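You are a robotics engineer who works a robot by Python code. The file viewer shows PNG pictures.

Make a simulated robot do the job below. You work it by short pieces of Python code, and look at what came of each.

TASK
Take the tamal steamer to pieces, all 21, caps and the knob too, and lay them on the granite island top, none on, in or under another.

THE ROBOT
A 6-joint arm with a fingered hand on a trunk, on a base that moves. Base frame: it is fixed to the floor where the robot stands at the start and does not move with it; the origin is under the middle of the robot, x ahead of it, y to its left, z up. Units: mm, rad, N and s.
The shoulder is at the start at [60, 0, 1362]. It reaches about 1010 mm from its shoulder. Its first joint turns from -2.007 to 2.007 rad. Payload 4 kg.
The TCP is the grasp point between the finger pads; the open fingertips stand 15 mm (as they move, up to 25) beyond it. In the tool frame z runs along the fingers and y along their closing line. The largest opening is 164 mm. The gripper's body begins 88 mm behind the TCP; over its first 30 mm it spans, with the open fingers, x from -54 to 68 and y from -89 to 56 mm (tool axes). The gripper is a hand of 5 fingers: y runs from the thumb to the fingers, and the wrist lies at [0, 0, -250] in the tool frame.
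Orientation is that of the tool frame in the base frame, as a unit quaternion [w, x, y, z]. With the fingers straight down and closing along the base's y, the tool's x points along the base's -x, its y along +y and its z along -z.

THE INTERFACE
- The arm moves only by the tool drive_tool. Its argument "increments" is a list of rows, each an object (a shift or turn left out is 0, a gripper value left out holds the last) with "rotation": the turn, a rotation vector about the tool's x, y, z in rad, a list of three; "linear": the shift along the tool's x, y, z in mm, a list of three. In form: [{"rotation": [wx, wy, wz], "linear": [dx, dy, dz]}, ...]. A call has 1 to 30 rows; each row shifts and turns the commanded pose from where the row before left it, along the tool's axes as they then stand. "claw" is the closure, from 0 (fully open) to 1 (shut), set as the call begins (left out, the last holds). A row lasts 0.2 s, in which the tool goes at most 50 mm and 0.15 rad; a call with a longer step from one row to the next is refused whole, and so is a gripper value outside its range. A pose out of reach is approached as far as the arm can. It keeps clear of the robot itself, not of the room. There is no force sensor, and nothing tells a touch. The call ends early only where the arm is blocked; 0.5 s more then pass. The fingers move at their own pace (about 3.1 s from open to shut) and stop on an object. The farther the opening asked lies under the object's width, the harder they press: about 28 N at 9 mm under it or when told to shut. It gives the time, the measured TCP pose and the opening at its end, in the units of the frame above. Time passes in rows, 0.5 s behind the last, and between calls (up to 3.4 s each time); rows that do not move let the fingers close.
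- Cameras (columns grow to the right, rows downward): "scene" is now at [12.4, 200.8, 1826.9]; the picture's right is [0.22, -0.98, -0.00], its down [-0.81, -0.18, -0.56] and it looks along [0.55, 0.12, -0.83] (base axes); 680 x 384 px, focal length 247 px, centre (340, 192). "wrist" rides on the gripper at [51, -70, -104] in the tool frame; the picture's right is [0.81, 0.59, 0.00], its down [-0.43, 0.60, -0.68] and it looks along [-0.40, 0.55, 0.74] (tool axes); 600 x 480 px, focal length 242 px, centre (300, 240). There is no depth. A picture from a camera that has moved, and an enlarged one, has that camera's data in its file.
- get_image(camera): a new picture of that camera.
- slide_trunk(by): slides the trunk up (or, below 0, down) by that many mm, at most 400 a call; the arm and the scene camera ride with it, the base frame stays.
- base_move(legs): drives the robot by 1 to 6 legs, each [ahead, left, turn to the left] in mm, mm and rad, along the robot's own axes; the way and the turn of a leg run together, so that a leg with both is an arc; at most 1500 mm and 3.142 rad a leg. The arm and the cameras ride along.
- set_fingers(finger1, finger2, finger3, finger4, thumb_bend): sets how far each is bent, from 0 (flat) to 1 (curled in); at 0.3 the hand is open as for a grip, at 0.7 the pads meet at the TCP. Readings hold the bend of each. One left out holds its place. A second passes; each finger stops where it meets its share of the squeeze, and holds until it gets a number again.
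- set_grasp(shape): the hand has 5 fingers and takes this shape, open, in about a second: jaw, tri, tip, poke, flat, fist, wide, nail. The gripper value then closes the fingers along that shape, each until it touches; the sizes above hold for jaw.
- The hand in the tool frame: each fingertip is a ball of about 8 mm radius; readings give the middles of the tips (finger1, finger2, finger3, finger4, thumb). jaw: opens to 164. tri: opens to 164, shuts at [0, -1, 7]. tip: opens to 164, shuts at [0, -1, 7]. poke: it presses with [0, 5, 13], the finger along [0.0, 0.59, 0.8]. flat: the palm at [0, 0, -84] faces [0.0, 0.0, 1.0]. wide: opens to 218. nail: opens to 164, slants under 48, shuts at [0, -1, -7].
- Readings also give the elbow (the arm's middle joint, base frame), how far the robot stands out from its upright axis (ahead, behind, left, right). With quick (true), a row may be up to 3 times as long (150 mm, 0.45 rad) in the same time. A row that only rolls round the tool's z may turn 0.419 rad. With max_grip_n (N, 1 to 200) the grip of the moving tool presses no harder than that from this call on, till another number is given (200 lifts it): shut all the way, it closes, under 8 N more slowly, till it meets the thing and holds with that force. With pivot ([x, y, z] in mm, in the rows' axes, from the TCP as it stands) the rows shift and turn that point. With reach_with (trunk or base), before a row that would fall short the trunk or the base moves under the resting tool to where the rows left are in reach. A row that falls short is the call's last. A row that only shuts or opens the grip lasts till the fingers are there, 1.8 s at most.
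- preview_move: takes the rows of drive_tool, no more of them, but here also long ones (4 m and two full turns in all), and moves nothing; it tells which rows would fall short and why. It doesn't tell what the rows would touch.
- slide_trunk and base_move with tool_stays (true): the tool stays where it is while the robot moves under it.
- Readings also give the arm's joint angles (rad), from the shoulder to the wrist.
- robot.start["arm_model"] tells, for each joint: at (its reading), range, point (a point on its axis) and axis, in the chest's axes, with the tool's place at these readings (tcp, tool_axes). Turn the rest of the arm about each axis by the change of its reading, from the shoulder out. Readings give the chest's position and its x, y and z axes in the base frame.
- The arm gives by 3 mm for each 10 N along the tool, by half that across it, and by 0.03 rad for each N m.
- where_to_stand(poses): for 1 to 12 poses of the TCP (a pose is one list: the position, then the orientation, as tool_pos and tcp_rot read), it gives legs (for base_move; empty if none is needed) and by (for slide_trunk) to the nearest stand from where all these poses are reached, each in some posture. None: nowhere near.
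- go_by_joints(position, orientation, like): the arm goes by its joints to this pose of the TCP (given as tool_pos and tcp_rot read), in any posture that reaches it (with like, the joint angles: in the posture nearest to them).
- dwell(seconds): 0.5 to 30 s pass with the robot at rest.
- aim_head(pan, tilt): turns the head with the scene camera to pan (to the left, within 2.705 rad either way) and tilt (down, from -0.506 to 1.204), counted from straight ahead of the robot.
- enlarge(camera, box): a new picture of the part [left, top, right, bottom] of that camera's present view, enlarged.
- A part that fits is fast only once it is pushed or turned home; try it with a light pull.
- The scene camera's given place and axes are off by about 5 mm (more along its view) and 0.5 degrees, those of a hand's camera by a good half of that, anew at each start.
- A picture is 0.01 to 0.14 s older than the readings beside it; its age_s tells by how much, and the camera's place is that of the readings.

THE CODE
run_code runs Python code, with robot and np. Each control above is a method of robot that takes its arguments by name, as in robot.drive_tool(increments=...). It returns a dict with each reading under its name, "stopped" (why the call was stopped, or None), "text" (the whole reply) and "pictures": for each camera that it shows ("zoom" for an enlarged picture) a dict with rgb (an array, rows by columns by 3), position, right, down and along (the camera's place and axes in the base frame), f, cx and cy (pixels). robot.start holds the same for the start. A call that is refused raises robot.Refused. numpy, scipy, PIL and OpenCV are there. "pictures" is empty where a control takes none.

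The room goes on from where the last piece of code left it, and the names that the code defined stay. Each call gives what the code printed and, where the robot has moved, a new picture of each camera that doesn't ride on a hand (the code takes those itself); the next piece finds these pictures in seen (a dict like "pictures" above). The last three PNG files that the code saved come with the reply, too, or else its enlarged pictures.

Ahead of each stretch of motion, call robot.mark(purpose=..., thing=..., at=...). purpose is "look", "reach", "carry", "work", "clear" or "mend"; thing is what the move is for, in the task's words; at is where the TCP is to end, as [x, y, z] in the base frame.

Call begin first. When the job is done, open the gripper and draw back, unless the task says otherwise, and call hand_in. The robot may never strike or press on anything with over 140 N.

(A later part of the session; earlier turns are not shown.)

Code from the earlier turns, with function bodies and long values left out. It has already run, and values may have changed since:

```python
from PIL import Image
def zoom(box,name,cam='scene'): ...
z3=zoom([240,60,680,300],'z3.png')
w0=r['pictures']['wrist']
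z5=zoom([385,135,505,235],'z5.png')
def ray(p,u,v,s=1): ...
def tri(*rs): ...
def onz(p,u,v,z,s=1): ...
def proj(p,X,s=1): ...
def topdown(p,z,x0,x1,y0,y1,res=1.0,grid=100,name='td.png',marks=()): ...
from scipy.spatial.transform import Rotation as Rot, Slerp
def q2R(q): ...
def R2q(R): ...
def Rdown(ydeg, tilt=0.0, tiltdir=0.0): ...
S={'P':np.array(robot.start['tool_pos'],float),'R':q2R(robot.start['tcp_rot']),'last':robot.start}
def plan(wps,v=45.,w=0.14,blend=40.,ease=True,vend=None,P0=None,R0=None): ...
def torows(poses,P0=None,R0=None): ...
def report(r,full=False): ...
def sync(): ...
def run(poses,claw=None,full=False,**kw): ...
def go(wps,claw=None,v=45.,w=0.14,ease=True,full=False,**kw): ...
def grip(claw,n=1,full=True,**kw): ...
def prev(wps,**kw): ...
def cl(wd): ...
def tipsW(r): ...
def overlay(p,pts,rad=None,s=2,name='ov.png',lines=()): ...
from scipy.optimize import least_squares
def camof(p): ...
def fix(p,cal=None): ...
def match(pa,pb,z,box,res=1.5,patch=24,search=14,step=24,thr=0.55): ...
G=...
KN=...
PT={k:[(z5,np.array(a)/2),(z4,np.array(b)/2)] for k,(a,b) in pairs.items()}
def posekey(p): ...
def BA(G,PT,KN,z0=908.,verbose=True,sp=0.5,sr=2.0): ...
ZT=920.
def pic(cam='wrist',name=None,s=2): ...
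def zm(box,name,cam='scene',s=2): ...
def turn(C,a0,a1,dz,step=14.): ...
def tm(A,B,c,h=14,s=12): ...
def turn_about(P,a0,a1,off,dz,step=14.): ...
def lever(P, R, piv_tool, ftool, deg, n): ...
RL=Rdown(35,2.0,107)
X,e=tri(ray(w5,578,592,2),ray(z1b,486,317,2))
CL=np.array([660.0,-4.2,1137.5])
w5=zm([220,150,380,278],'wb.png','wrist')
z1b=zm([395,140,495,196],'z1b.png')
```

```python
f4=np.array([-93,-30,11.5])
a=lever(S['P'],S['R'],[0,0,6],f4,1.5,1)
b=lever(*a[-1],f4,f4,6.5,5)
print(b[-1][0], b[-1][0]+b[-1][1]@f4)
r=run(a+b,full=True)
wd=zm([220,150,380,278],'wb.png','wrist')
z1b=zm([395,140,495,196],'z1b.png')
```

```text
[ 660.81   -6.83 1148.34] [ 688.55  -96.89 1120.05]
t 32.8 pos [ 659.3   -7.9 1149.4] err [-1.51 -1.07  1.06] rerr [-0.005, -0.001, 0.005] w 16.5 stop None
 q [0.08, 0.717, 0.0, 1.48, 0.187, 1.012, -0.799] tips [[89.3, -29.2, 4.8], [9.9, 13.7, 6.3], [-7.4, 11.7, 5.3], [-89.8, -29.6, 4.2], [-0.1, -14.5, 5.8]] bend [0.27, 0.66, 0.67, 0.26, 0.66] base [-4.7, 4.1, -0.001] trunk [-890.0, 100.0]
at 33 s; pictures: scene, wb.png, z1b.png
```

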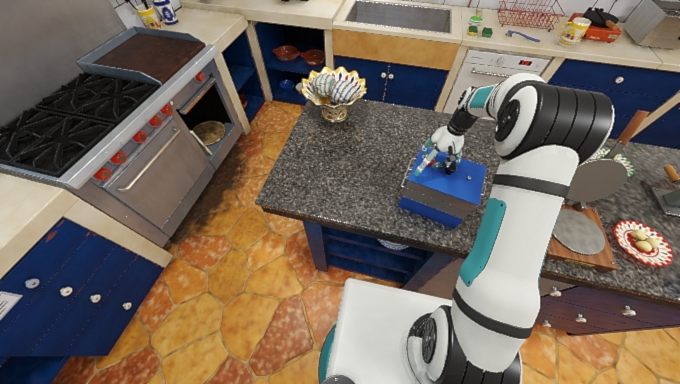

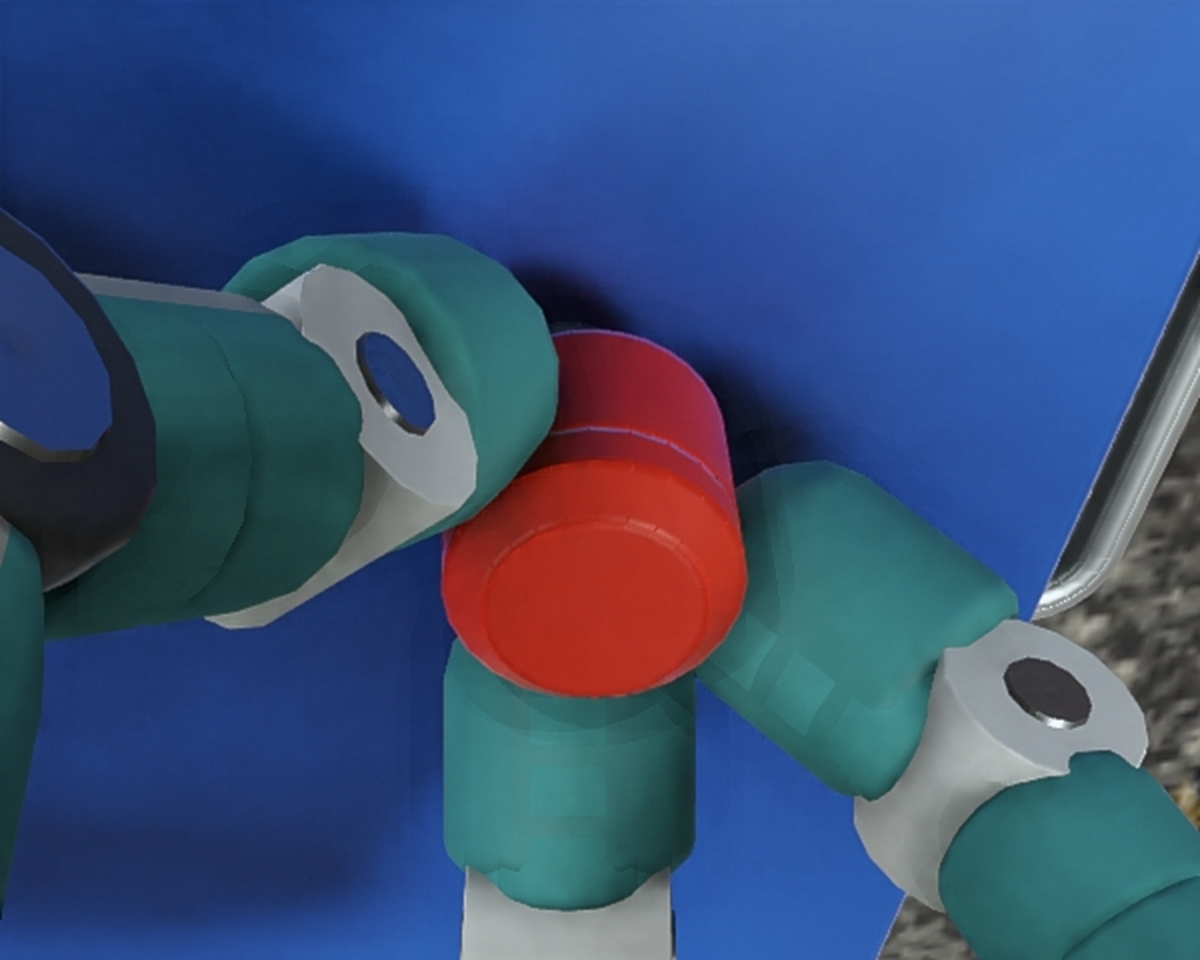

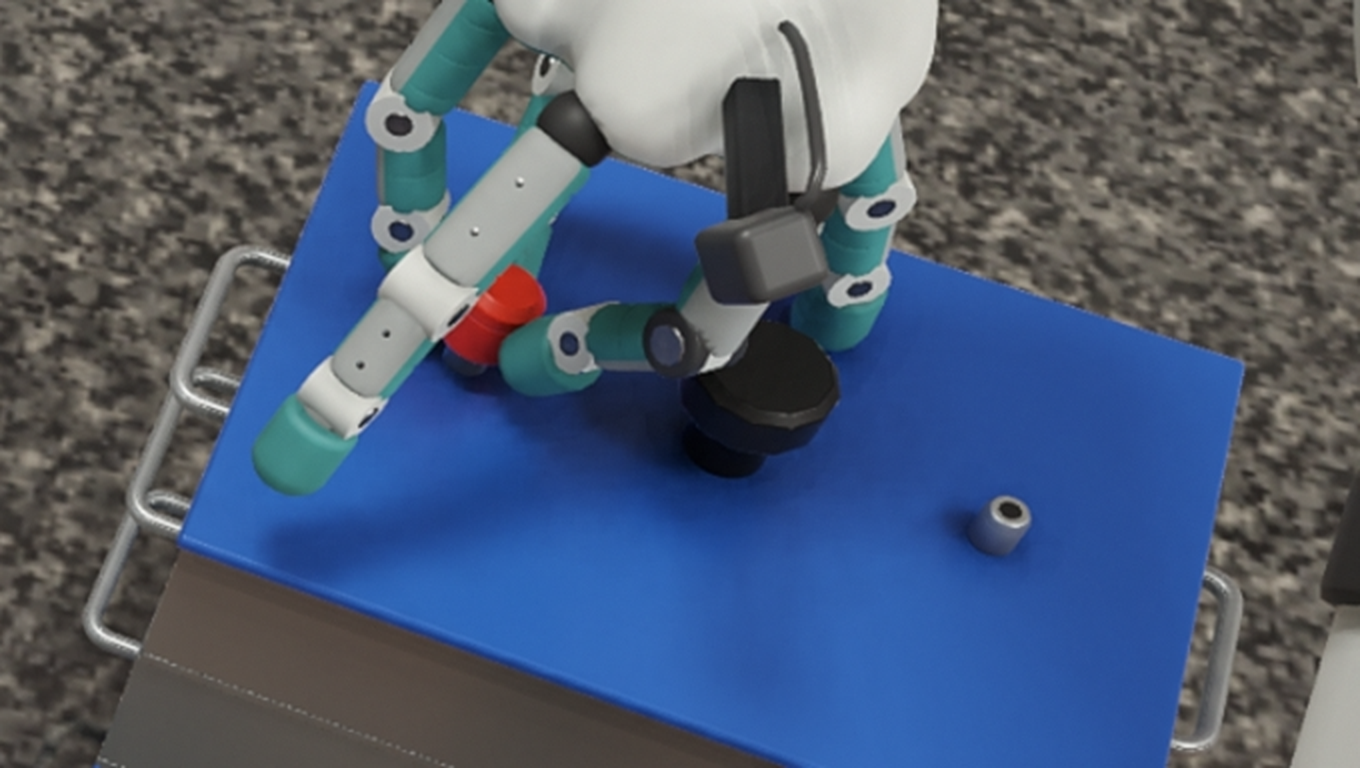

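```python
robot.mark(purpose='carry',thing='left red cap',at=[505,-328,937])
P=S['P'].copy()
r=go([(P+[0,-1,14],None,12),(P+[-5,-10,50],None,30),([590,-200,1200],Rdown(60)),([520,-318,1150],Rdown(90)),([505,-328,1010],Rdown(90)),([505,-328,960],None,30),([505,-328,937],None,10)],full=True)
w4=zm([220,150,380,278],'wb.png','wrist')
z1b=zm([395,140,495,196],'z1b.png')
```

```text
t 37.8 pos [ 504.1 -328.6  939.2] err [-0.9 -0.6  2.2] rerr [0.002, 0.002, -0.002] w 16.9 stop None
 q [0.639, 0.995, 0.0, 1.628, 0.002, 0.52, -2.21] tips [[89.3, -29.2, 4.8], [10.1, 13.0, 6.6], [-8.4, 10.9, 6.4], [-88.6, -29.0, 5.3], [-0.1, -14.5, 5.8]] bend [0.27, 0.66, 0.68, 0.27, 0.66] base [-4.7, 4.1, -0.001] trunk [-890.0, 100.0]
at 38 s; pictures: scene, wb.png, z1b.png
```

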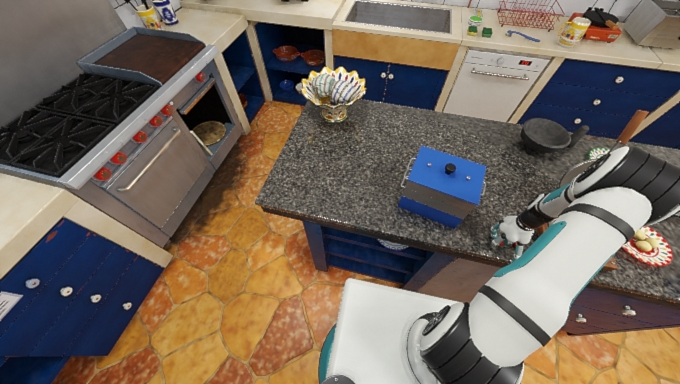

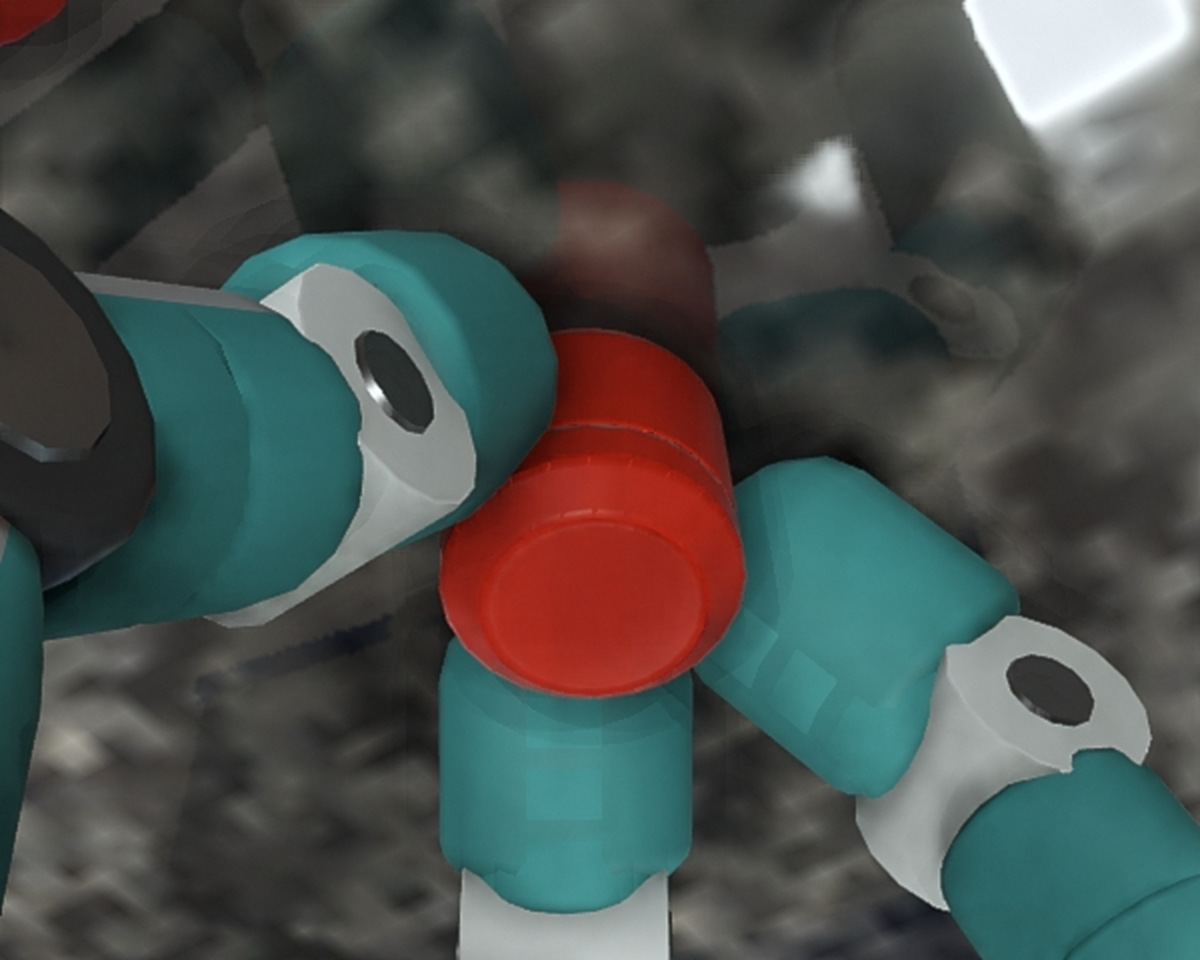

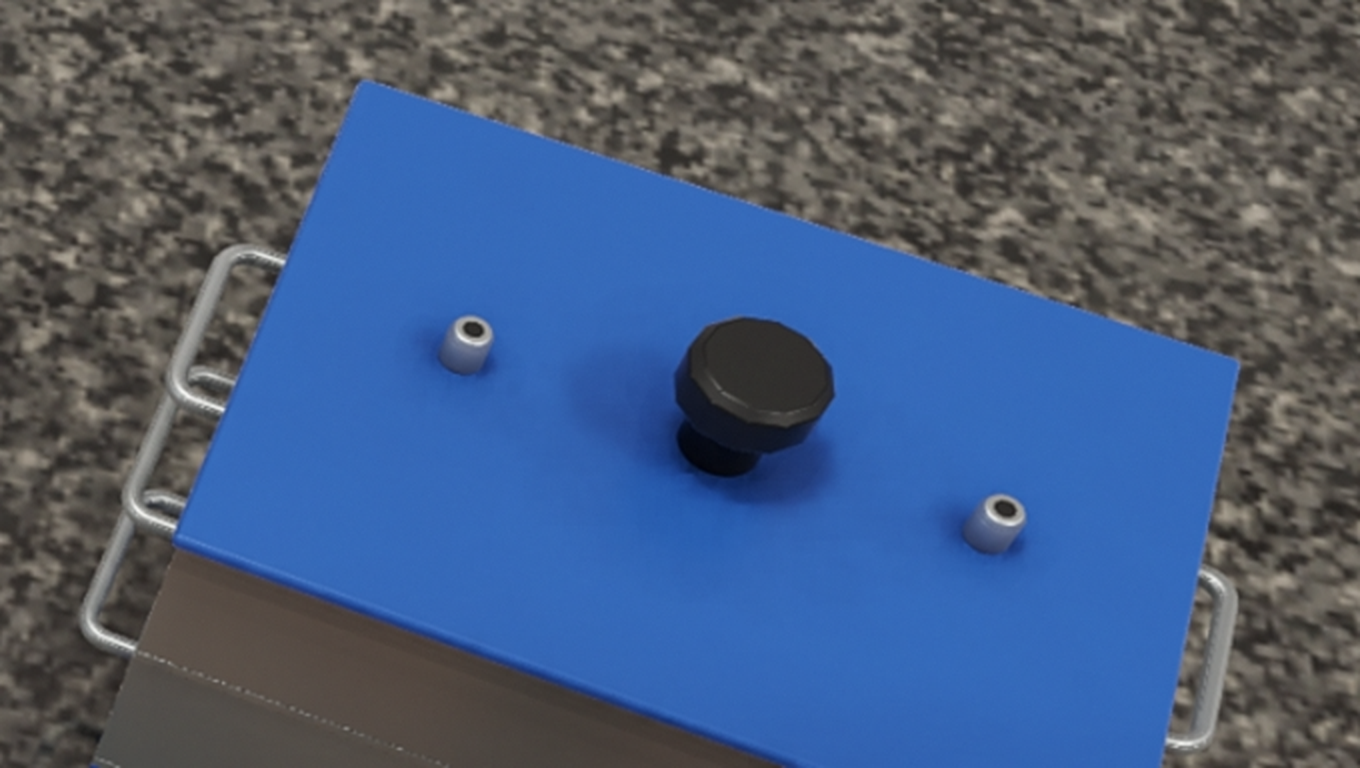

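```python
robot.mark(purpose='clear',thing='left red cap',at=[505,-328,990])
r=grip(cl(48),full=True)
za=zm([290,200,450,300],'za.png')
Image.fromarray(w0['rgb'][0:330,200:480]).resize((1120,1320),Image.LANCZOS).save('w0c.png')
```

```text
t 39.3 pos [ 504.1 -328.7  939.2] err [-0.9 -0.7  2.2] rerr [0.002, 0.002, -0.002] w 46.9 stop None
 q [0.639, 0.995, 0.0, 1.628, 0.002, 0.52, -2.21] tips [[110.7, -36.0, -9.5], [19.5, 25.3, 6.8], [-17.8, 26.1, 6.3], [-111.1, -35.8, -9.0], [-0.2, -32.1, 7.0]] bend [0.02, 0.58, 0.59, 0.0, 0.59] base [-4.7, 4.1, -0.001] trunk [-890.0, 100.0]
at 39 s; pictures: scene, za.png, w0c.png
```

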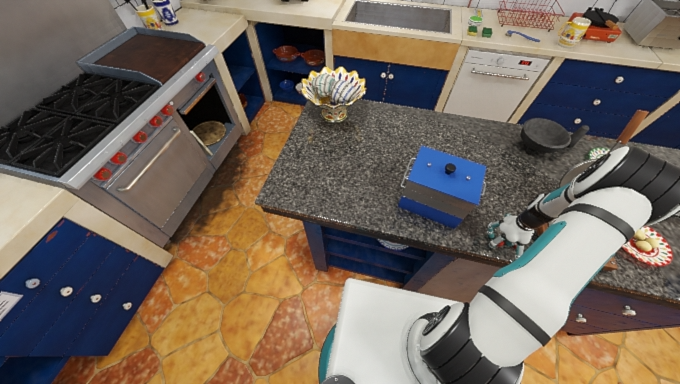

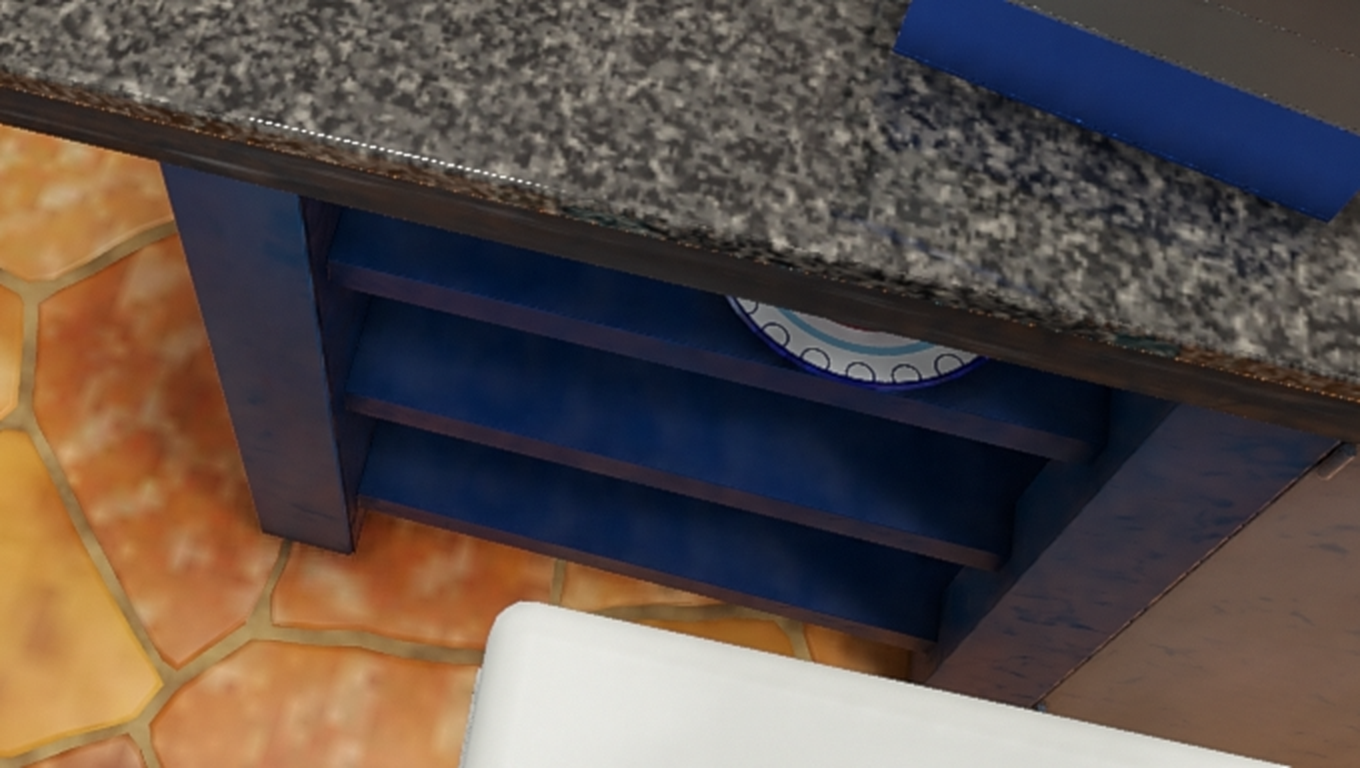

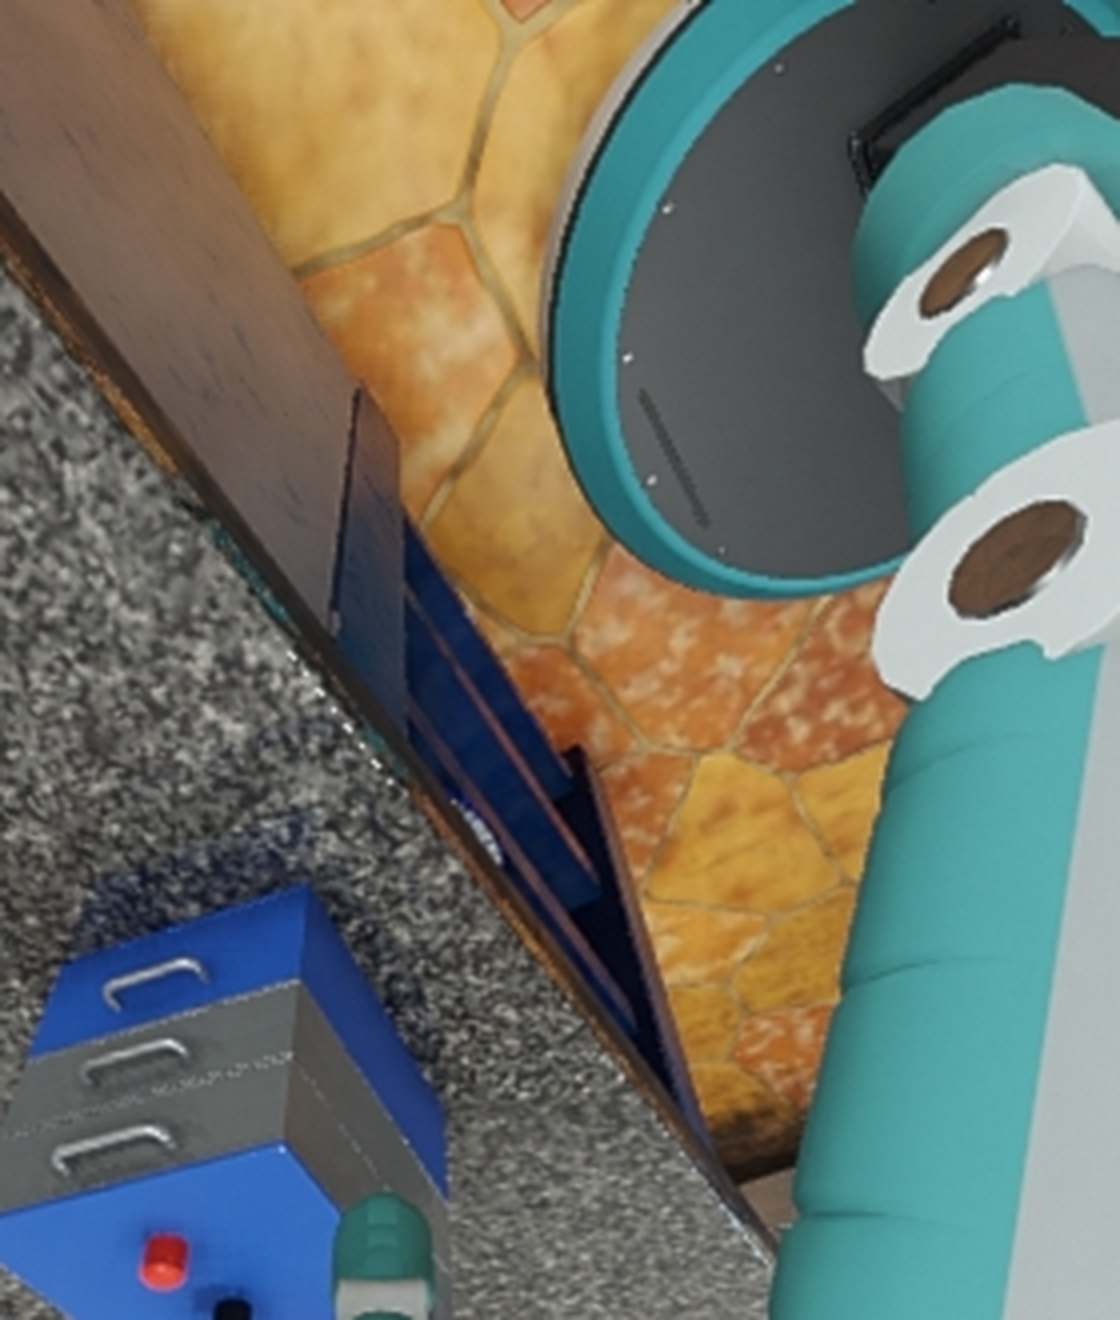

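```python
W0=fix(w0)
print('legL',onz(za,262,531,0,2),onz(za,352,553,0,2),onz(W0,200+582/4,746/4,0),'legR',onz(W0,200+398/4,443/4,0))
print('edge',onz(za,250,119,ZT,2),onz(za,545,185,ZT,2),onz(za,1340,380,ZT,2))
print('chest corner z1262',onz(za,505,603,1262,2))
print('knob',onz(z1b,758,367,1153.5,2),'stubs',onz(z1b,473,328,1133,2),onz(z1b,1005,507,1133,2))
AM=robot.start['arm_model']
def FK(q):
    Rm=np.eye(3);t=np.zeros(3);pts=[]
    for i in range(7):
        pts.append(Rm@np.array(AM['point'][i])+t)
        if i==2: continue
        a=np.array(AM['axis'][i]);a=a/np.linalg.norm(a);p=np.array(AM['point'][i]);Q=Rot.from_rotvec(a*(q[i]-AM['at'][i])).as_matrix()
        t=t+Rm@(p-Q@p);Rm=Rm@Q
    return Rm@np.array(AM['tcp'])+t,Rm@np.array(AM['tool_axes']).T,pts
def IK(P,R,q0=None,chest=None,hd=None):
    r=S['last'];c=np.array(r['chest position'] if chest is None else chest,float)
    Rc=np.array(r['chest axes']).T if hd is None else Rot.from_euler('z',hd).as_matrix()
    Pl=Rc.T@(np.array(P)-c);Rl=Rc.T@R;q0=np.array(r['joint angles'] if q0 is None else q0,float)
    lo=np.array([a for a,b in AM['range']]);hi=np.array([b for a,b in AM['range']]);idx=[0,1,3,4,5,6]
    def f(x):
        q=np.zeros(7);q[idx]=x;p,Rr,_=FK(q);return np.r_[p-Pl,200*Rot.from_matrix(Rr@Rl.T).as_rotvec()]
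    s=least_squares(f,np.clip(q0[idx],lo[idx]+1e-3,hi[idx]-1e-3),bounds=(lo[idx],hi[idx]));q=np.zeros(7);q[idx]=s.x
    return q,round(float(np.linalg.norm(s.fun)),1)
print(FK(S['last']['joint angles'])[0]+S['last']['chest position'])
for P in ([800,520,960],[900,-80,960],[720,-350,940],[560,540,960],[645,-70,1250]):
    print(P,IK(P,Rdown(0),q0=[0,.8,0,1.4,0,.9,0],chest=[140,100,1362]))
```

```text
legL [504.67 482.53   0.  ] [502.37 393.16   0.  ] [501.98 400.04   0.  ] legR [ 480.44 -137.35    0.  ]
edge [471.09 402.25 920.  ] [465.46 238.99 920.  ] [ 442.19 -167.69  920.  ]
chest corner z1262 [ 160.94  209.56 1262.  ]
knob [ 641.64  -70.68 1153.5 ] stubs [ 658.71   -4.22 1133.  ] [ 625.79 -139.73 1133.  ]
[ 504.58 -328.88  939.91]
[800, 520, 960] (array([-0.61,  1.47,  0.  ,  0.57, -0.  ,  1.1 ,  0.61]), 0.0)
[900, -80, 960] (array([ 0.25,  1.41,  0.  ,  0.69, -0.  ,  1.04, -0.25]), 0.0)
[720, -350, 940] (array([ 0.71,  1.31,  0.  ,  0.95,  0.  ,  0.89, -0.71]), 0.0)
[560, 540, 960] (array([-0.88,  0.98,  0.  ,  1.58, -0.  ,  0.58,  0.89]), 0.0)
[645, -70, 1250] (array([ 0.37,  0.24,  0.  ,  1.93,  0.  ,  0.97, -0.36]), 0.0)
at 39 s; pictures: none, as the robot has not moved
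```

```python
robot.mark(purpose='reach',thing='black knob',at=[641.6,-70.7,1148])
r=go([([505,-328,985],None,30),([495,-320,1150],Rdown(50)),([492,-171,1235],Rdown(-20))],claw=cl(65))
def base(legs,**kw):
    r0=S['last']; r=robot.base_move(legs=legs,**kw); S['last']=r
    print('base',r['robot x, y, heading'],'chest',r['chest position'],r['chest axes'][0],'stop',r['stopped']); sync(); report(r); return r
r=base([[150,100,0]])
sB=zm([300,90,600,290],'sB.png')
```

```text
t 43.6 pos [ 492.4 -170.5 1236.6] err [0.4 0.5 1.6] rerr [0.003, 0.002, -0.002] w 63.0 stop None
base [148.1, 99.7, -0.001] chest [152.5, 101.1, 1361.2] [1.0, 0.0, -0.0015] stop None
t 45.6 pos [ 643.3  -70.3 1234.6] err [0. 0. 0.] rerr [0.0, 0.0, 0.0] w 63.0 stop None
at 46 s; pictures: scene, sB.png
```

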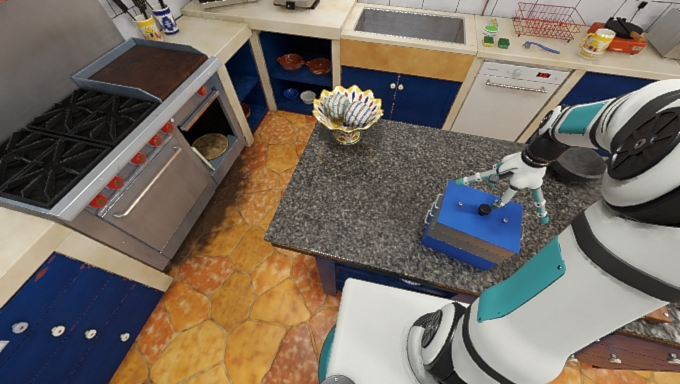

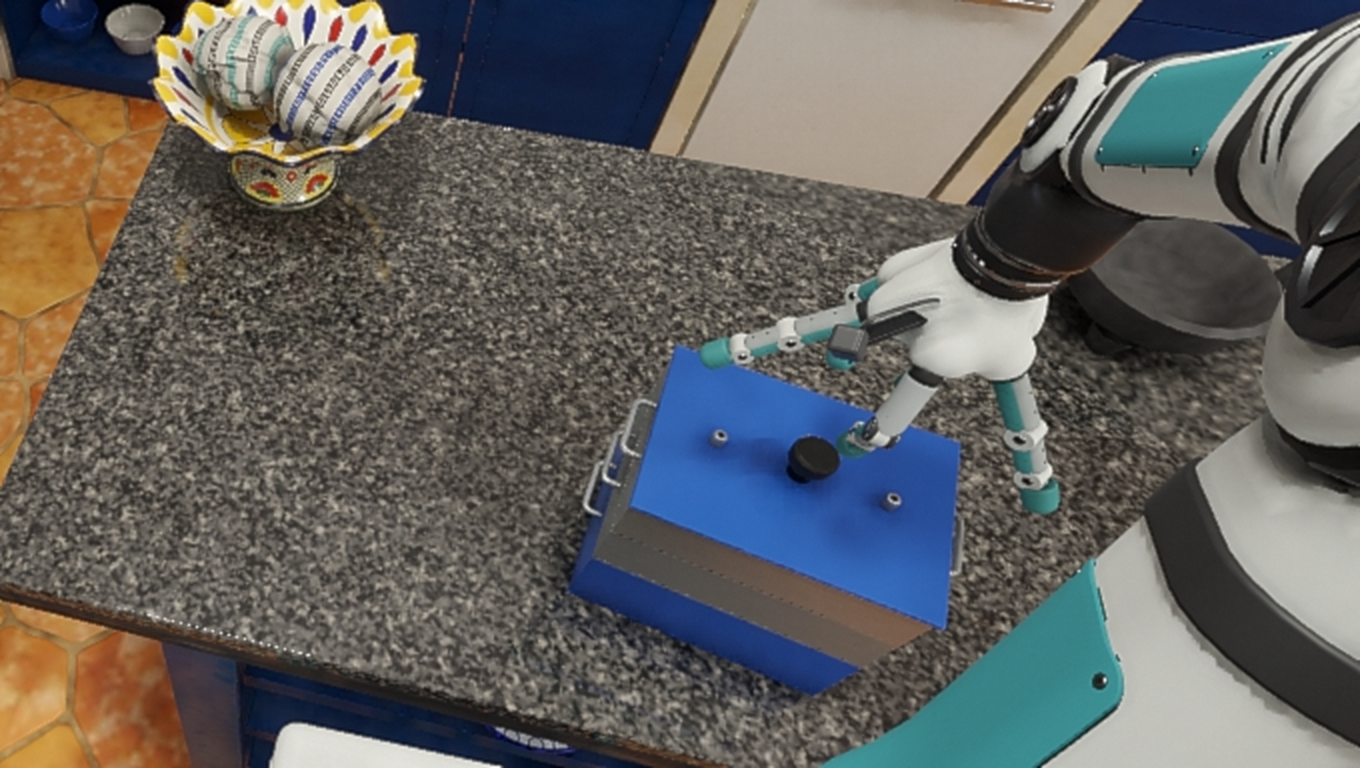

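```python
S['R']=Rdown(-20)
w6=pic()
sC=zm([280,130,440,290],None); sD=zm([400,160,540,280],'sD.png')
G2=[]
for a,b in [(z3,sB),(z3,sC),(z5,sD),(sB,w6),(sC,w6),(z5,w6),(sC,w0)]:
    m=match(a,b,ZT,(440,1250,-560,660),search=12); 
    print(len(m), np.median([x[6] for x in m],0) if m else '', np.std([x[6] for x in m],0) if m else '');G2+=m
raw=lambda p: p['raw'] if p.get('fixed') else p
G2=[(raw(g[0]),g[1],raw(g[2]))+tuple(g[3:]) for g in G2]
x=BA(G+G2,PT,KN,z0=920)
```

```text
396 [0.76 1.2  0.  ] [0.71 0.47 0.  ]
356 [0.89 1.2  0.  ] [0.74 0.51 0.  ]
112 [0.72 1.06 0.  ] [1.91 1.21 0.  ]
24 [ 0.91 -0.09  0.  ] [0.36 0.27 0.  ]
17 [ 0.68 -0.15  0.  ] [0.42 0.19 0.  ]
54 [1.19 1.38 0.  ] [0.36 0.21 0.  ]
122 [ 0.74 -2.24  0.  ] [0.52 0.39 0.  ]
 grp 25 [ 0.09 -0.  ] [0.13 0.05]
 grp 45 [-0.01  0.06] [0.08 0.1 ]
 grp 19 [0.1  0.05] [0.1  0.08]
 grp 35 [-0.09 -0.09] [0.12 0.11]
 grp 12 [-0.02  0.07] [0.17 0.14]
 grp 37 [-0.08 -0.02] [0.13 0.11]
 grp 134 [-0.16 -0.04] [0.19 0.12]
 grp 396 [-0.03 -0.07] [0.12 0.11]
 grp 356 [-0.15 -0.07] [0.17 0.09]
 grp 112 [0.   0.04] [0.07 0.08]
 grp 24 [-0.11  0.04] [0.13 0.09]
 grp 17 [ 0.05 -0.02] [0.15 0.08]
 grp 54 [0.03 0.03] [0.08 0.07]
 grp 122 [-0.05  0.03] [0.22 0.22]
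lidNR [ 526.55 -167.77 1117.47] [0.5, 0.5, 0.1]
lidFR [ 705.31 -211.79 1118.15] [0.5, 0.5]
lidNL [ 585.21   69.   1118.04] [0.1, 0.1]
lidFL [ 763.41   25.42 1118.89] [0.1, 0.1]
botNR [ 530.62 -165.43  919.42] [0.2, 0.2]
b/gNR [ 529.95 -164.85 1003.55] [0.7, 0.7]
seamNR [ 529.6  -165.33 1060.21] [0.3, 0.3]
botNL [586.33  65.25 920.13] [1.2, 1.2]
bgNL [ 587.76   65.31 1002.41] [0.6, 0.6]
capR [ 629.04 -138.95 1137.03] [0.7, 0.2, 0.7]
capL [ 662.26   -3.35 1137.06] [0.2, 0.2]
knob [ 645.55  -70.55 1151.4 ] [0.2, 0.7, 0.7]
 kn 1.0 kn 1.9 kn 2.5 kn 3.0 kn 0.5 kn 1.4 kn 2.6
scene [ 5.   -0.06  0.38 -4.99  4.9   6.03] [1.66 1.41 2.37 1.39 1.91 2.35] 
wrist [ 1.3  -1.11  5.19 -0.29  5.49  1.89] [0.76 0.68 1.22 1.22 2.01 2.08] 
z 918.2184573158972 1.163486867094937 
nuis [[-0.23 -0.09 -0.05  0.01 -0.01  0.09]
 [ 0.06 -0.04  0.18 -0.11 -0.11  0.07]
 [ 0.22  0.13 -0.14 -0.17  0.38  0.16]
 [ 0.18 -0.13 -0.05  0.33  0.97  0.39]
 [ 0.45  0.15  0.35 -0.05  0.25 -0.12]
 [-0.59 -0.05 -0.15 -0.33 -0.34  0.03]]
at 46 s; pictures: wrist.png, sD.png
```

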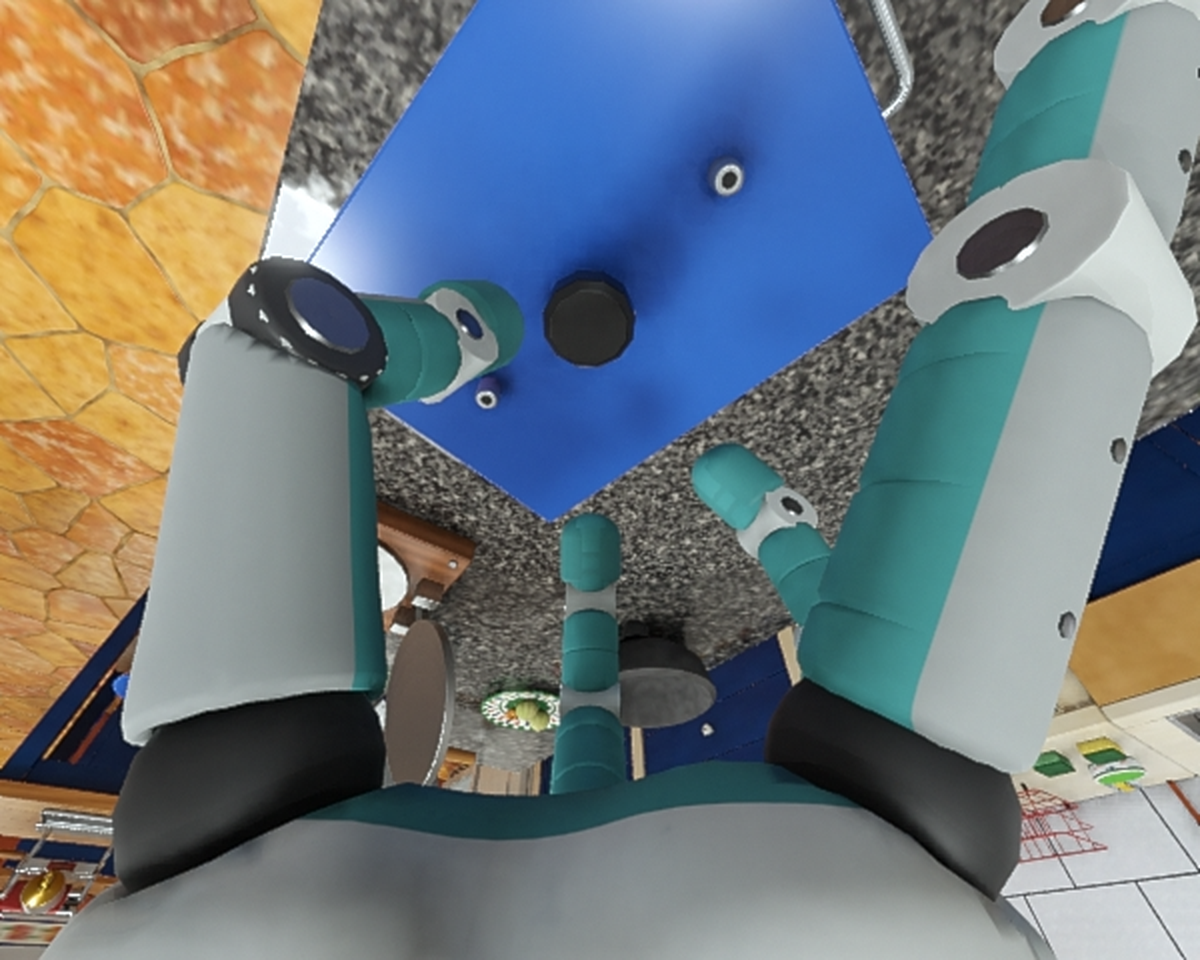

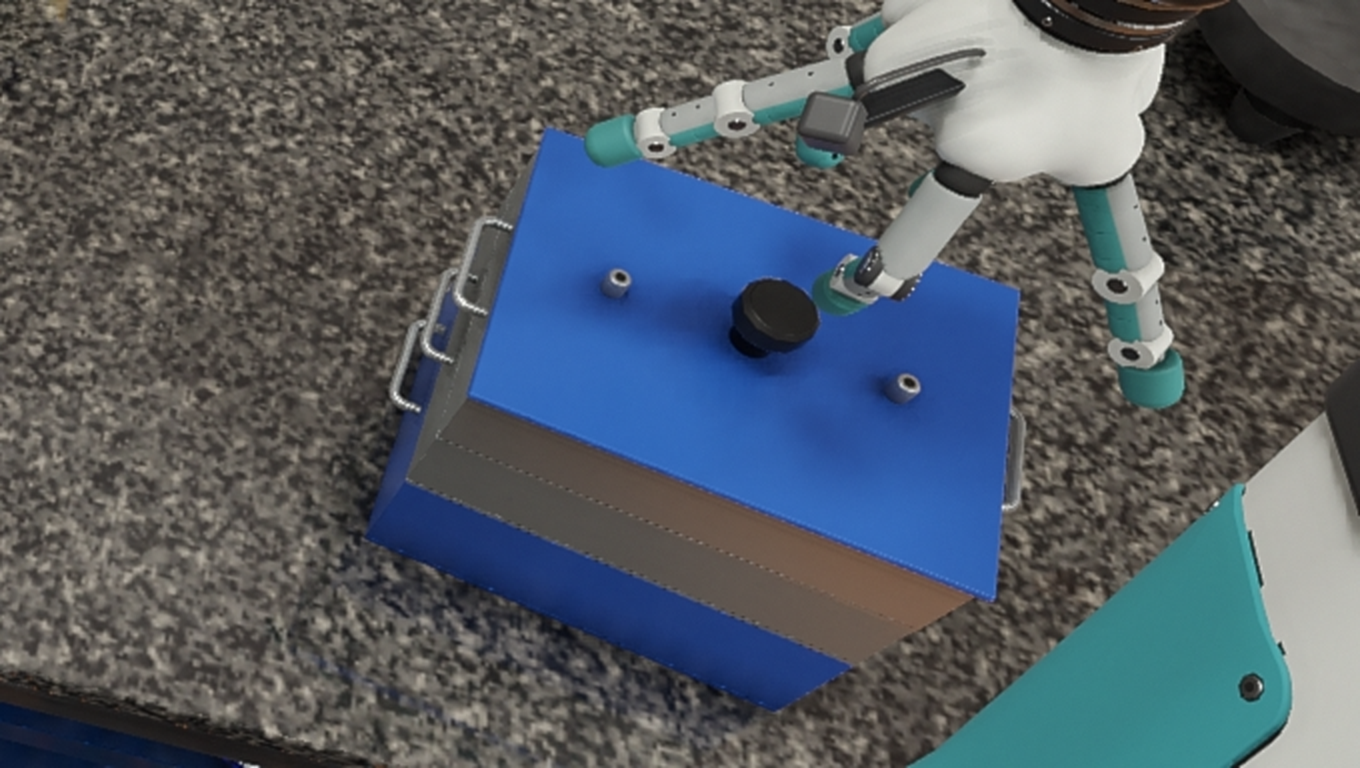

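```python
X,e=tri(ray(w6,590,326,2),ray(sD,778,308,2),ray(z1b,758,367,2)); print(X,e,onz(w6,590,326,1154,2),onz(sD,778,308,1153,2))
KB=np.array([643.6,-70.4,1150.])
r=go([([KB[0],KB[1],1180],Rdown(-115)),(KB,Rdown(-120),15)],claw=cl(58))
r=grip(1.0,n=2,max_grip_n=25)
k1=zm([200,130,400,290],'k1.png','wrist')
s1=zm([455,185,515,235],'s1.png')
```

```text
[ 645.35  -71.71 1149.14] [0.4, 0.3, 0.7] [ 644.1   -69.41 1154.  ] [ 642.48  -69.28 1153.  ]
t 49.2 pos [ 643.2  -68.5 1151.3] err [-0.4  1.9  1.3] rerr [-0.001, 0.004, -0.0] w 57.3 stop None
t 51.9 pos [ 643.4  -68.5 1150.9] err [-0.2  1.9  0.9] rerr [-0.001, 0.004, 0.002] w 33.6 stop None
 q [0.375, 0.372, 0.0, 2.037, -0.002, 0.735, 1.719] tips [[89.1, -29.3, 4.9], [15.5, 20.5, 6.2], [-14.6, 20.2, 6.3], [-94.7, -30.5, 3.9], [0.0, -22.0, 6.0]] bend [0.27, 0.62, 0.62, 0.21, 0.62] base [148.1, 99.8, -0.001] trunk [-890.0, 100.0]
at 52 s; pictures: scene, k1.png, s1.png
```

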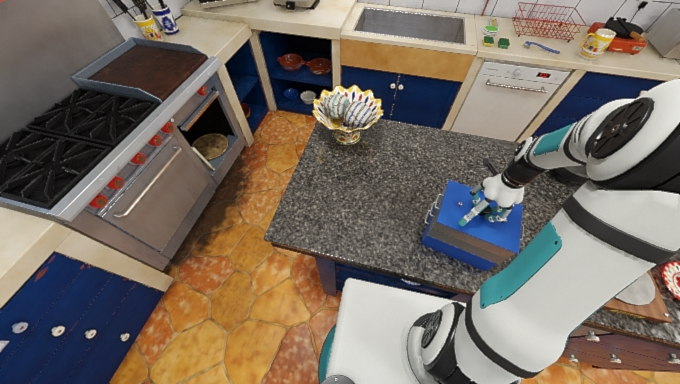

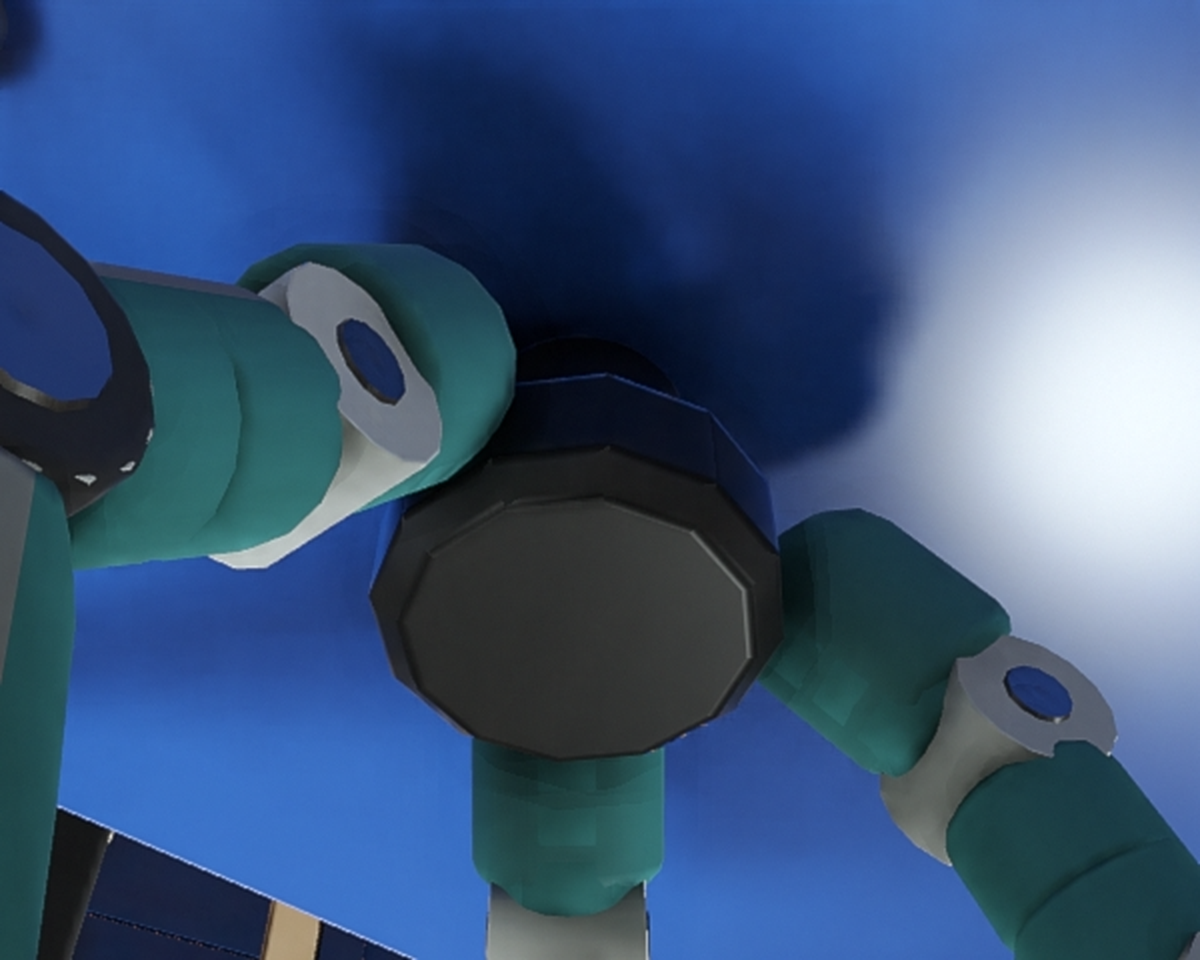

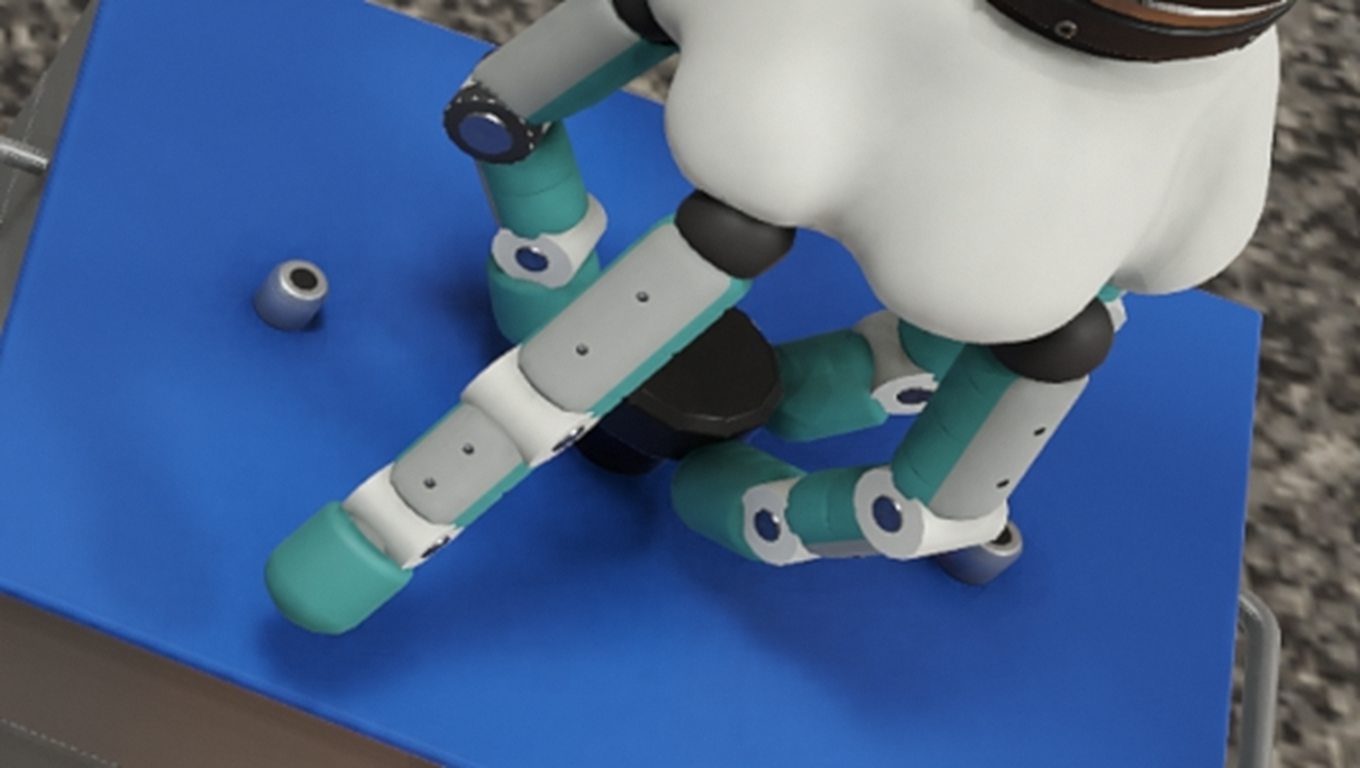

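```python
robot.mark(purpose='work',thing='black knob',at=[643.6,-70.4,1150])
r=run(turn_about(S['P'].copy(),-120,-75,(0.0,1.0),0.3,10),full=True)
k2=zm([200,130,400,290],'k2.png','wrist')
s2=zm([455,185,515,235],'s2.png')
```

```text
t 53.3 pos [ 640.8  -68.7 1152.3] err [-2.04  1.6   2.  ] rerr [0.0, -0.002, 0.001] w 32.8 stop None
 q [0.377, 0.367, 0.0, 2.044, 0.002, 0.726, 0.93] tips [[89.1, -29.3, 4.9], [15.8, 19.7, 7.3], [-12.9, 20.2, 6.5], [-94.7, -30.5, 3.9], [0.0, -22.0, 6.0]] bend [0.27, 0.61, 0.63, 0.21, 0.62] base [148.1, 99.8, -0.001] trunk [-890.0, 100.0]
at 53 s; pictures: scene, k2.png, s2.png
```

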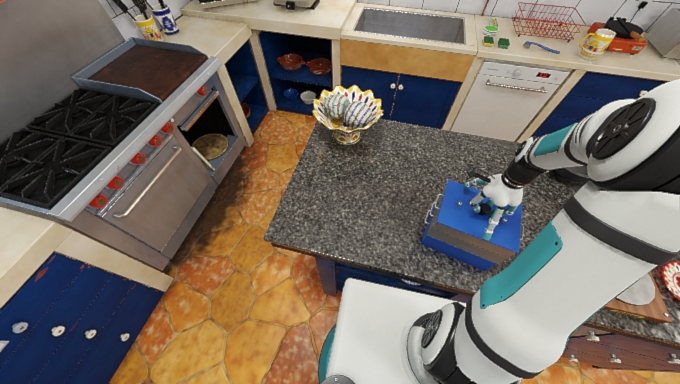

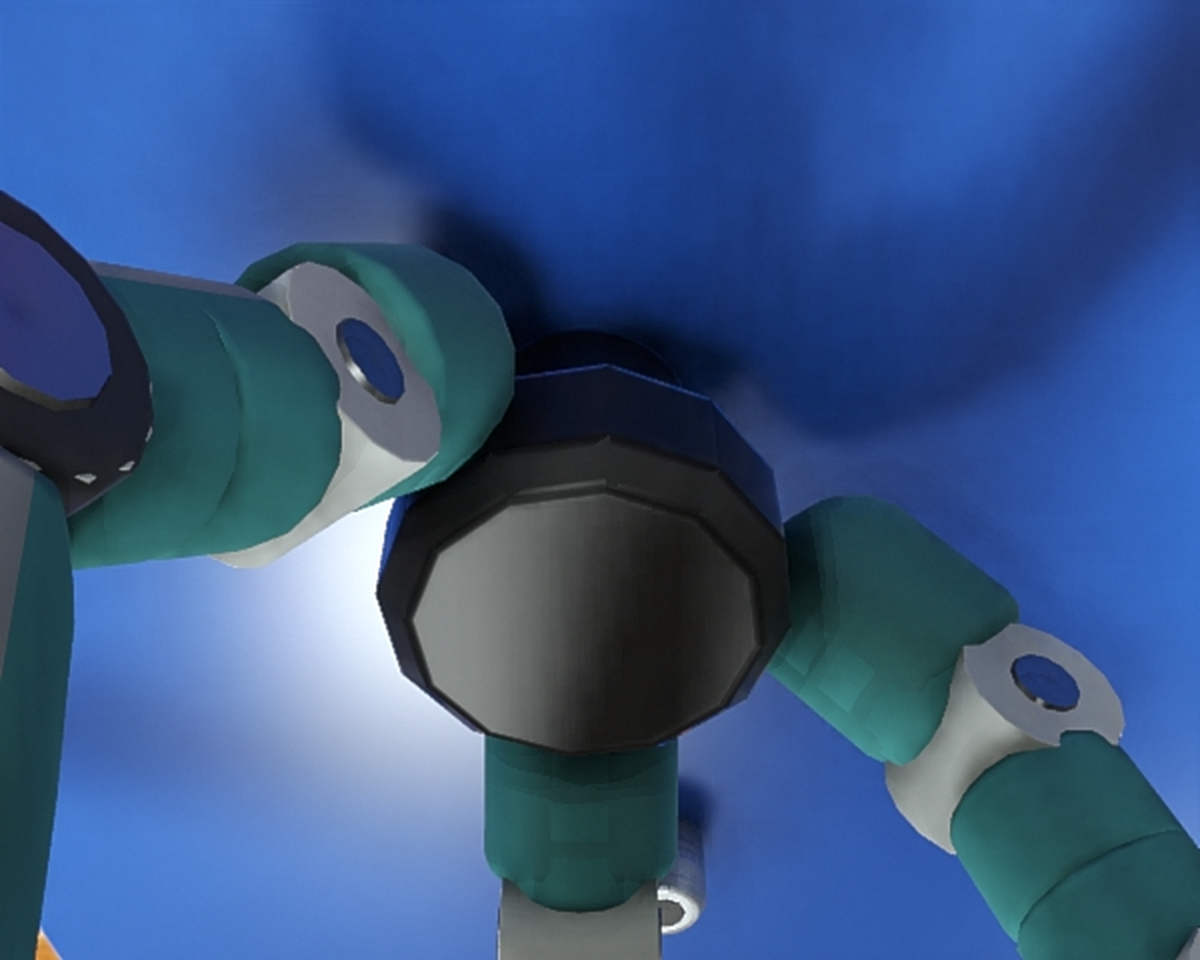

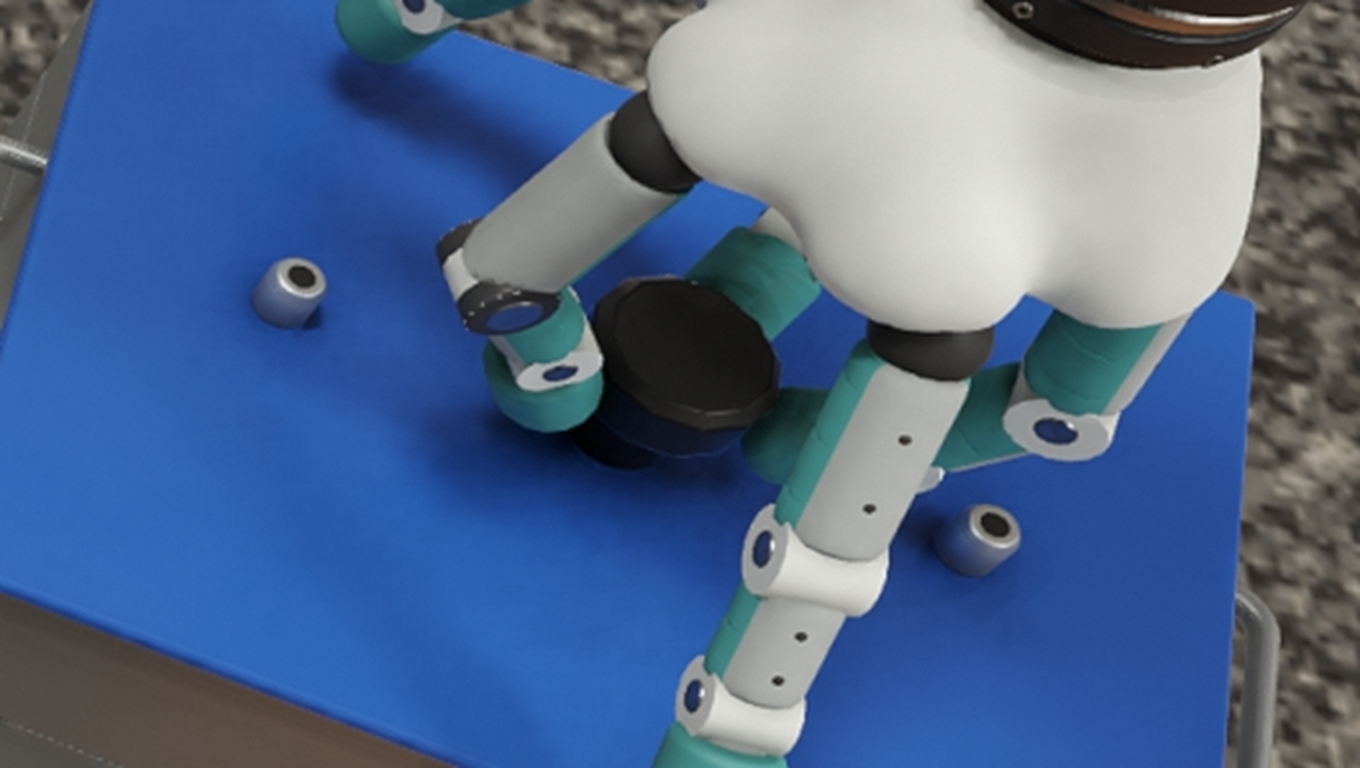

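```python
robot.mark(purpose='carry',thing='lid',at=[790,510,965])
P=S['P'].copy()
r=go([(P+[0,0,10],None,6),(P+[0,0,40],None,15)],full=True)
s2=zm([405,160,545,280],'s2.png')
```

```text
t 54.8 pos [ 643.   -69.6 1193.5] err [0.16 0.7  3.2 ] rerr [0.002, -0.002, -0.001] w 32.8 stop None
 q [0.379, 0.291, 0.0, 2.021, 0.003, 0.829, 0.932] tips [[89.1, -29.3, 4.9], [15.8, 19.7, 7.3], [-12.9, 20.2, 6.5], [-94.7, -30.5, 3.9], [0.0, -22.0, 6.0]] bend [0.27, 0.61, 0.63, 0.21, 0.62] base [148.1, 99.8, -0.001] trunk [-890.0, 100.0]
at 55 s; pictures: scene, s2.png
```

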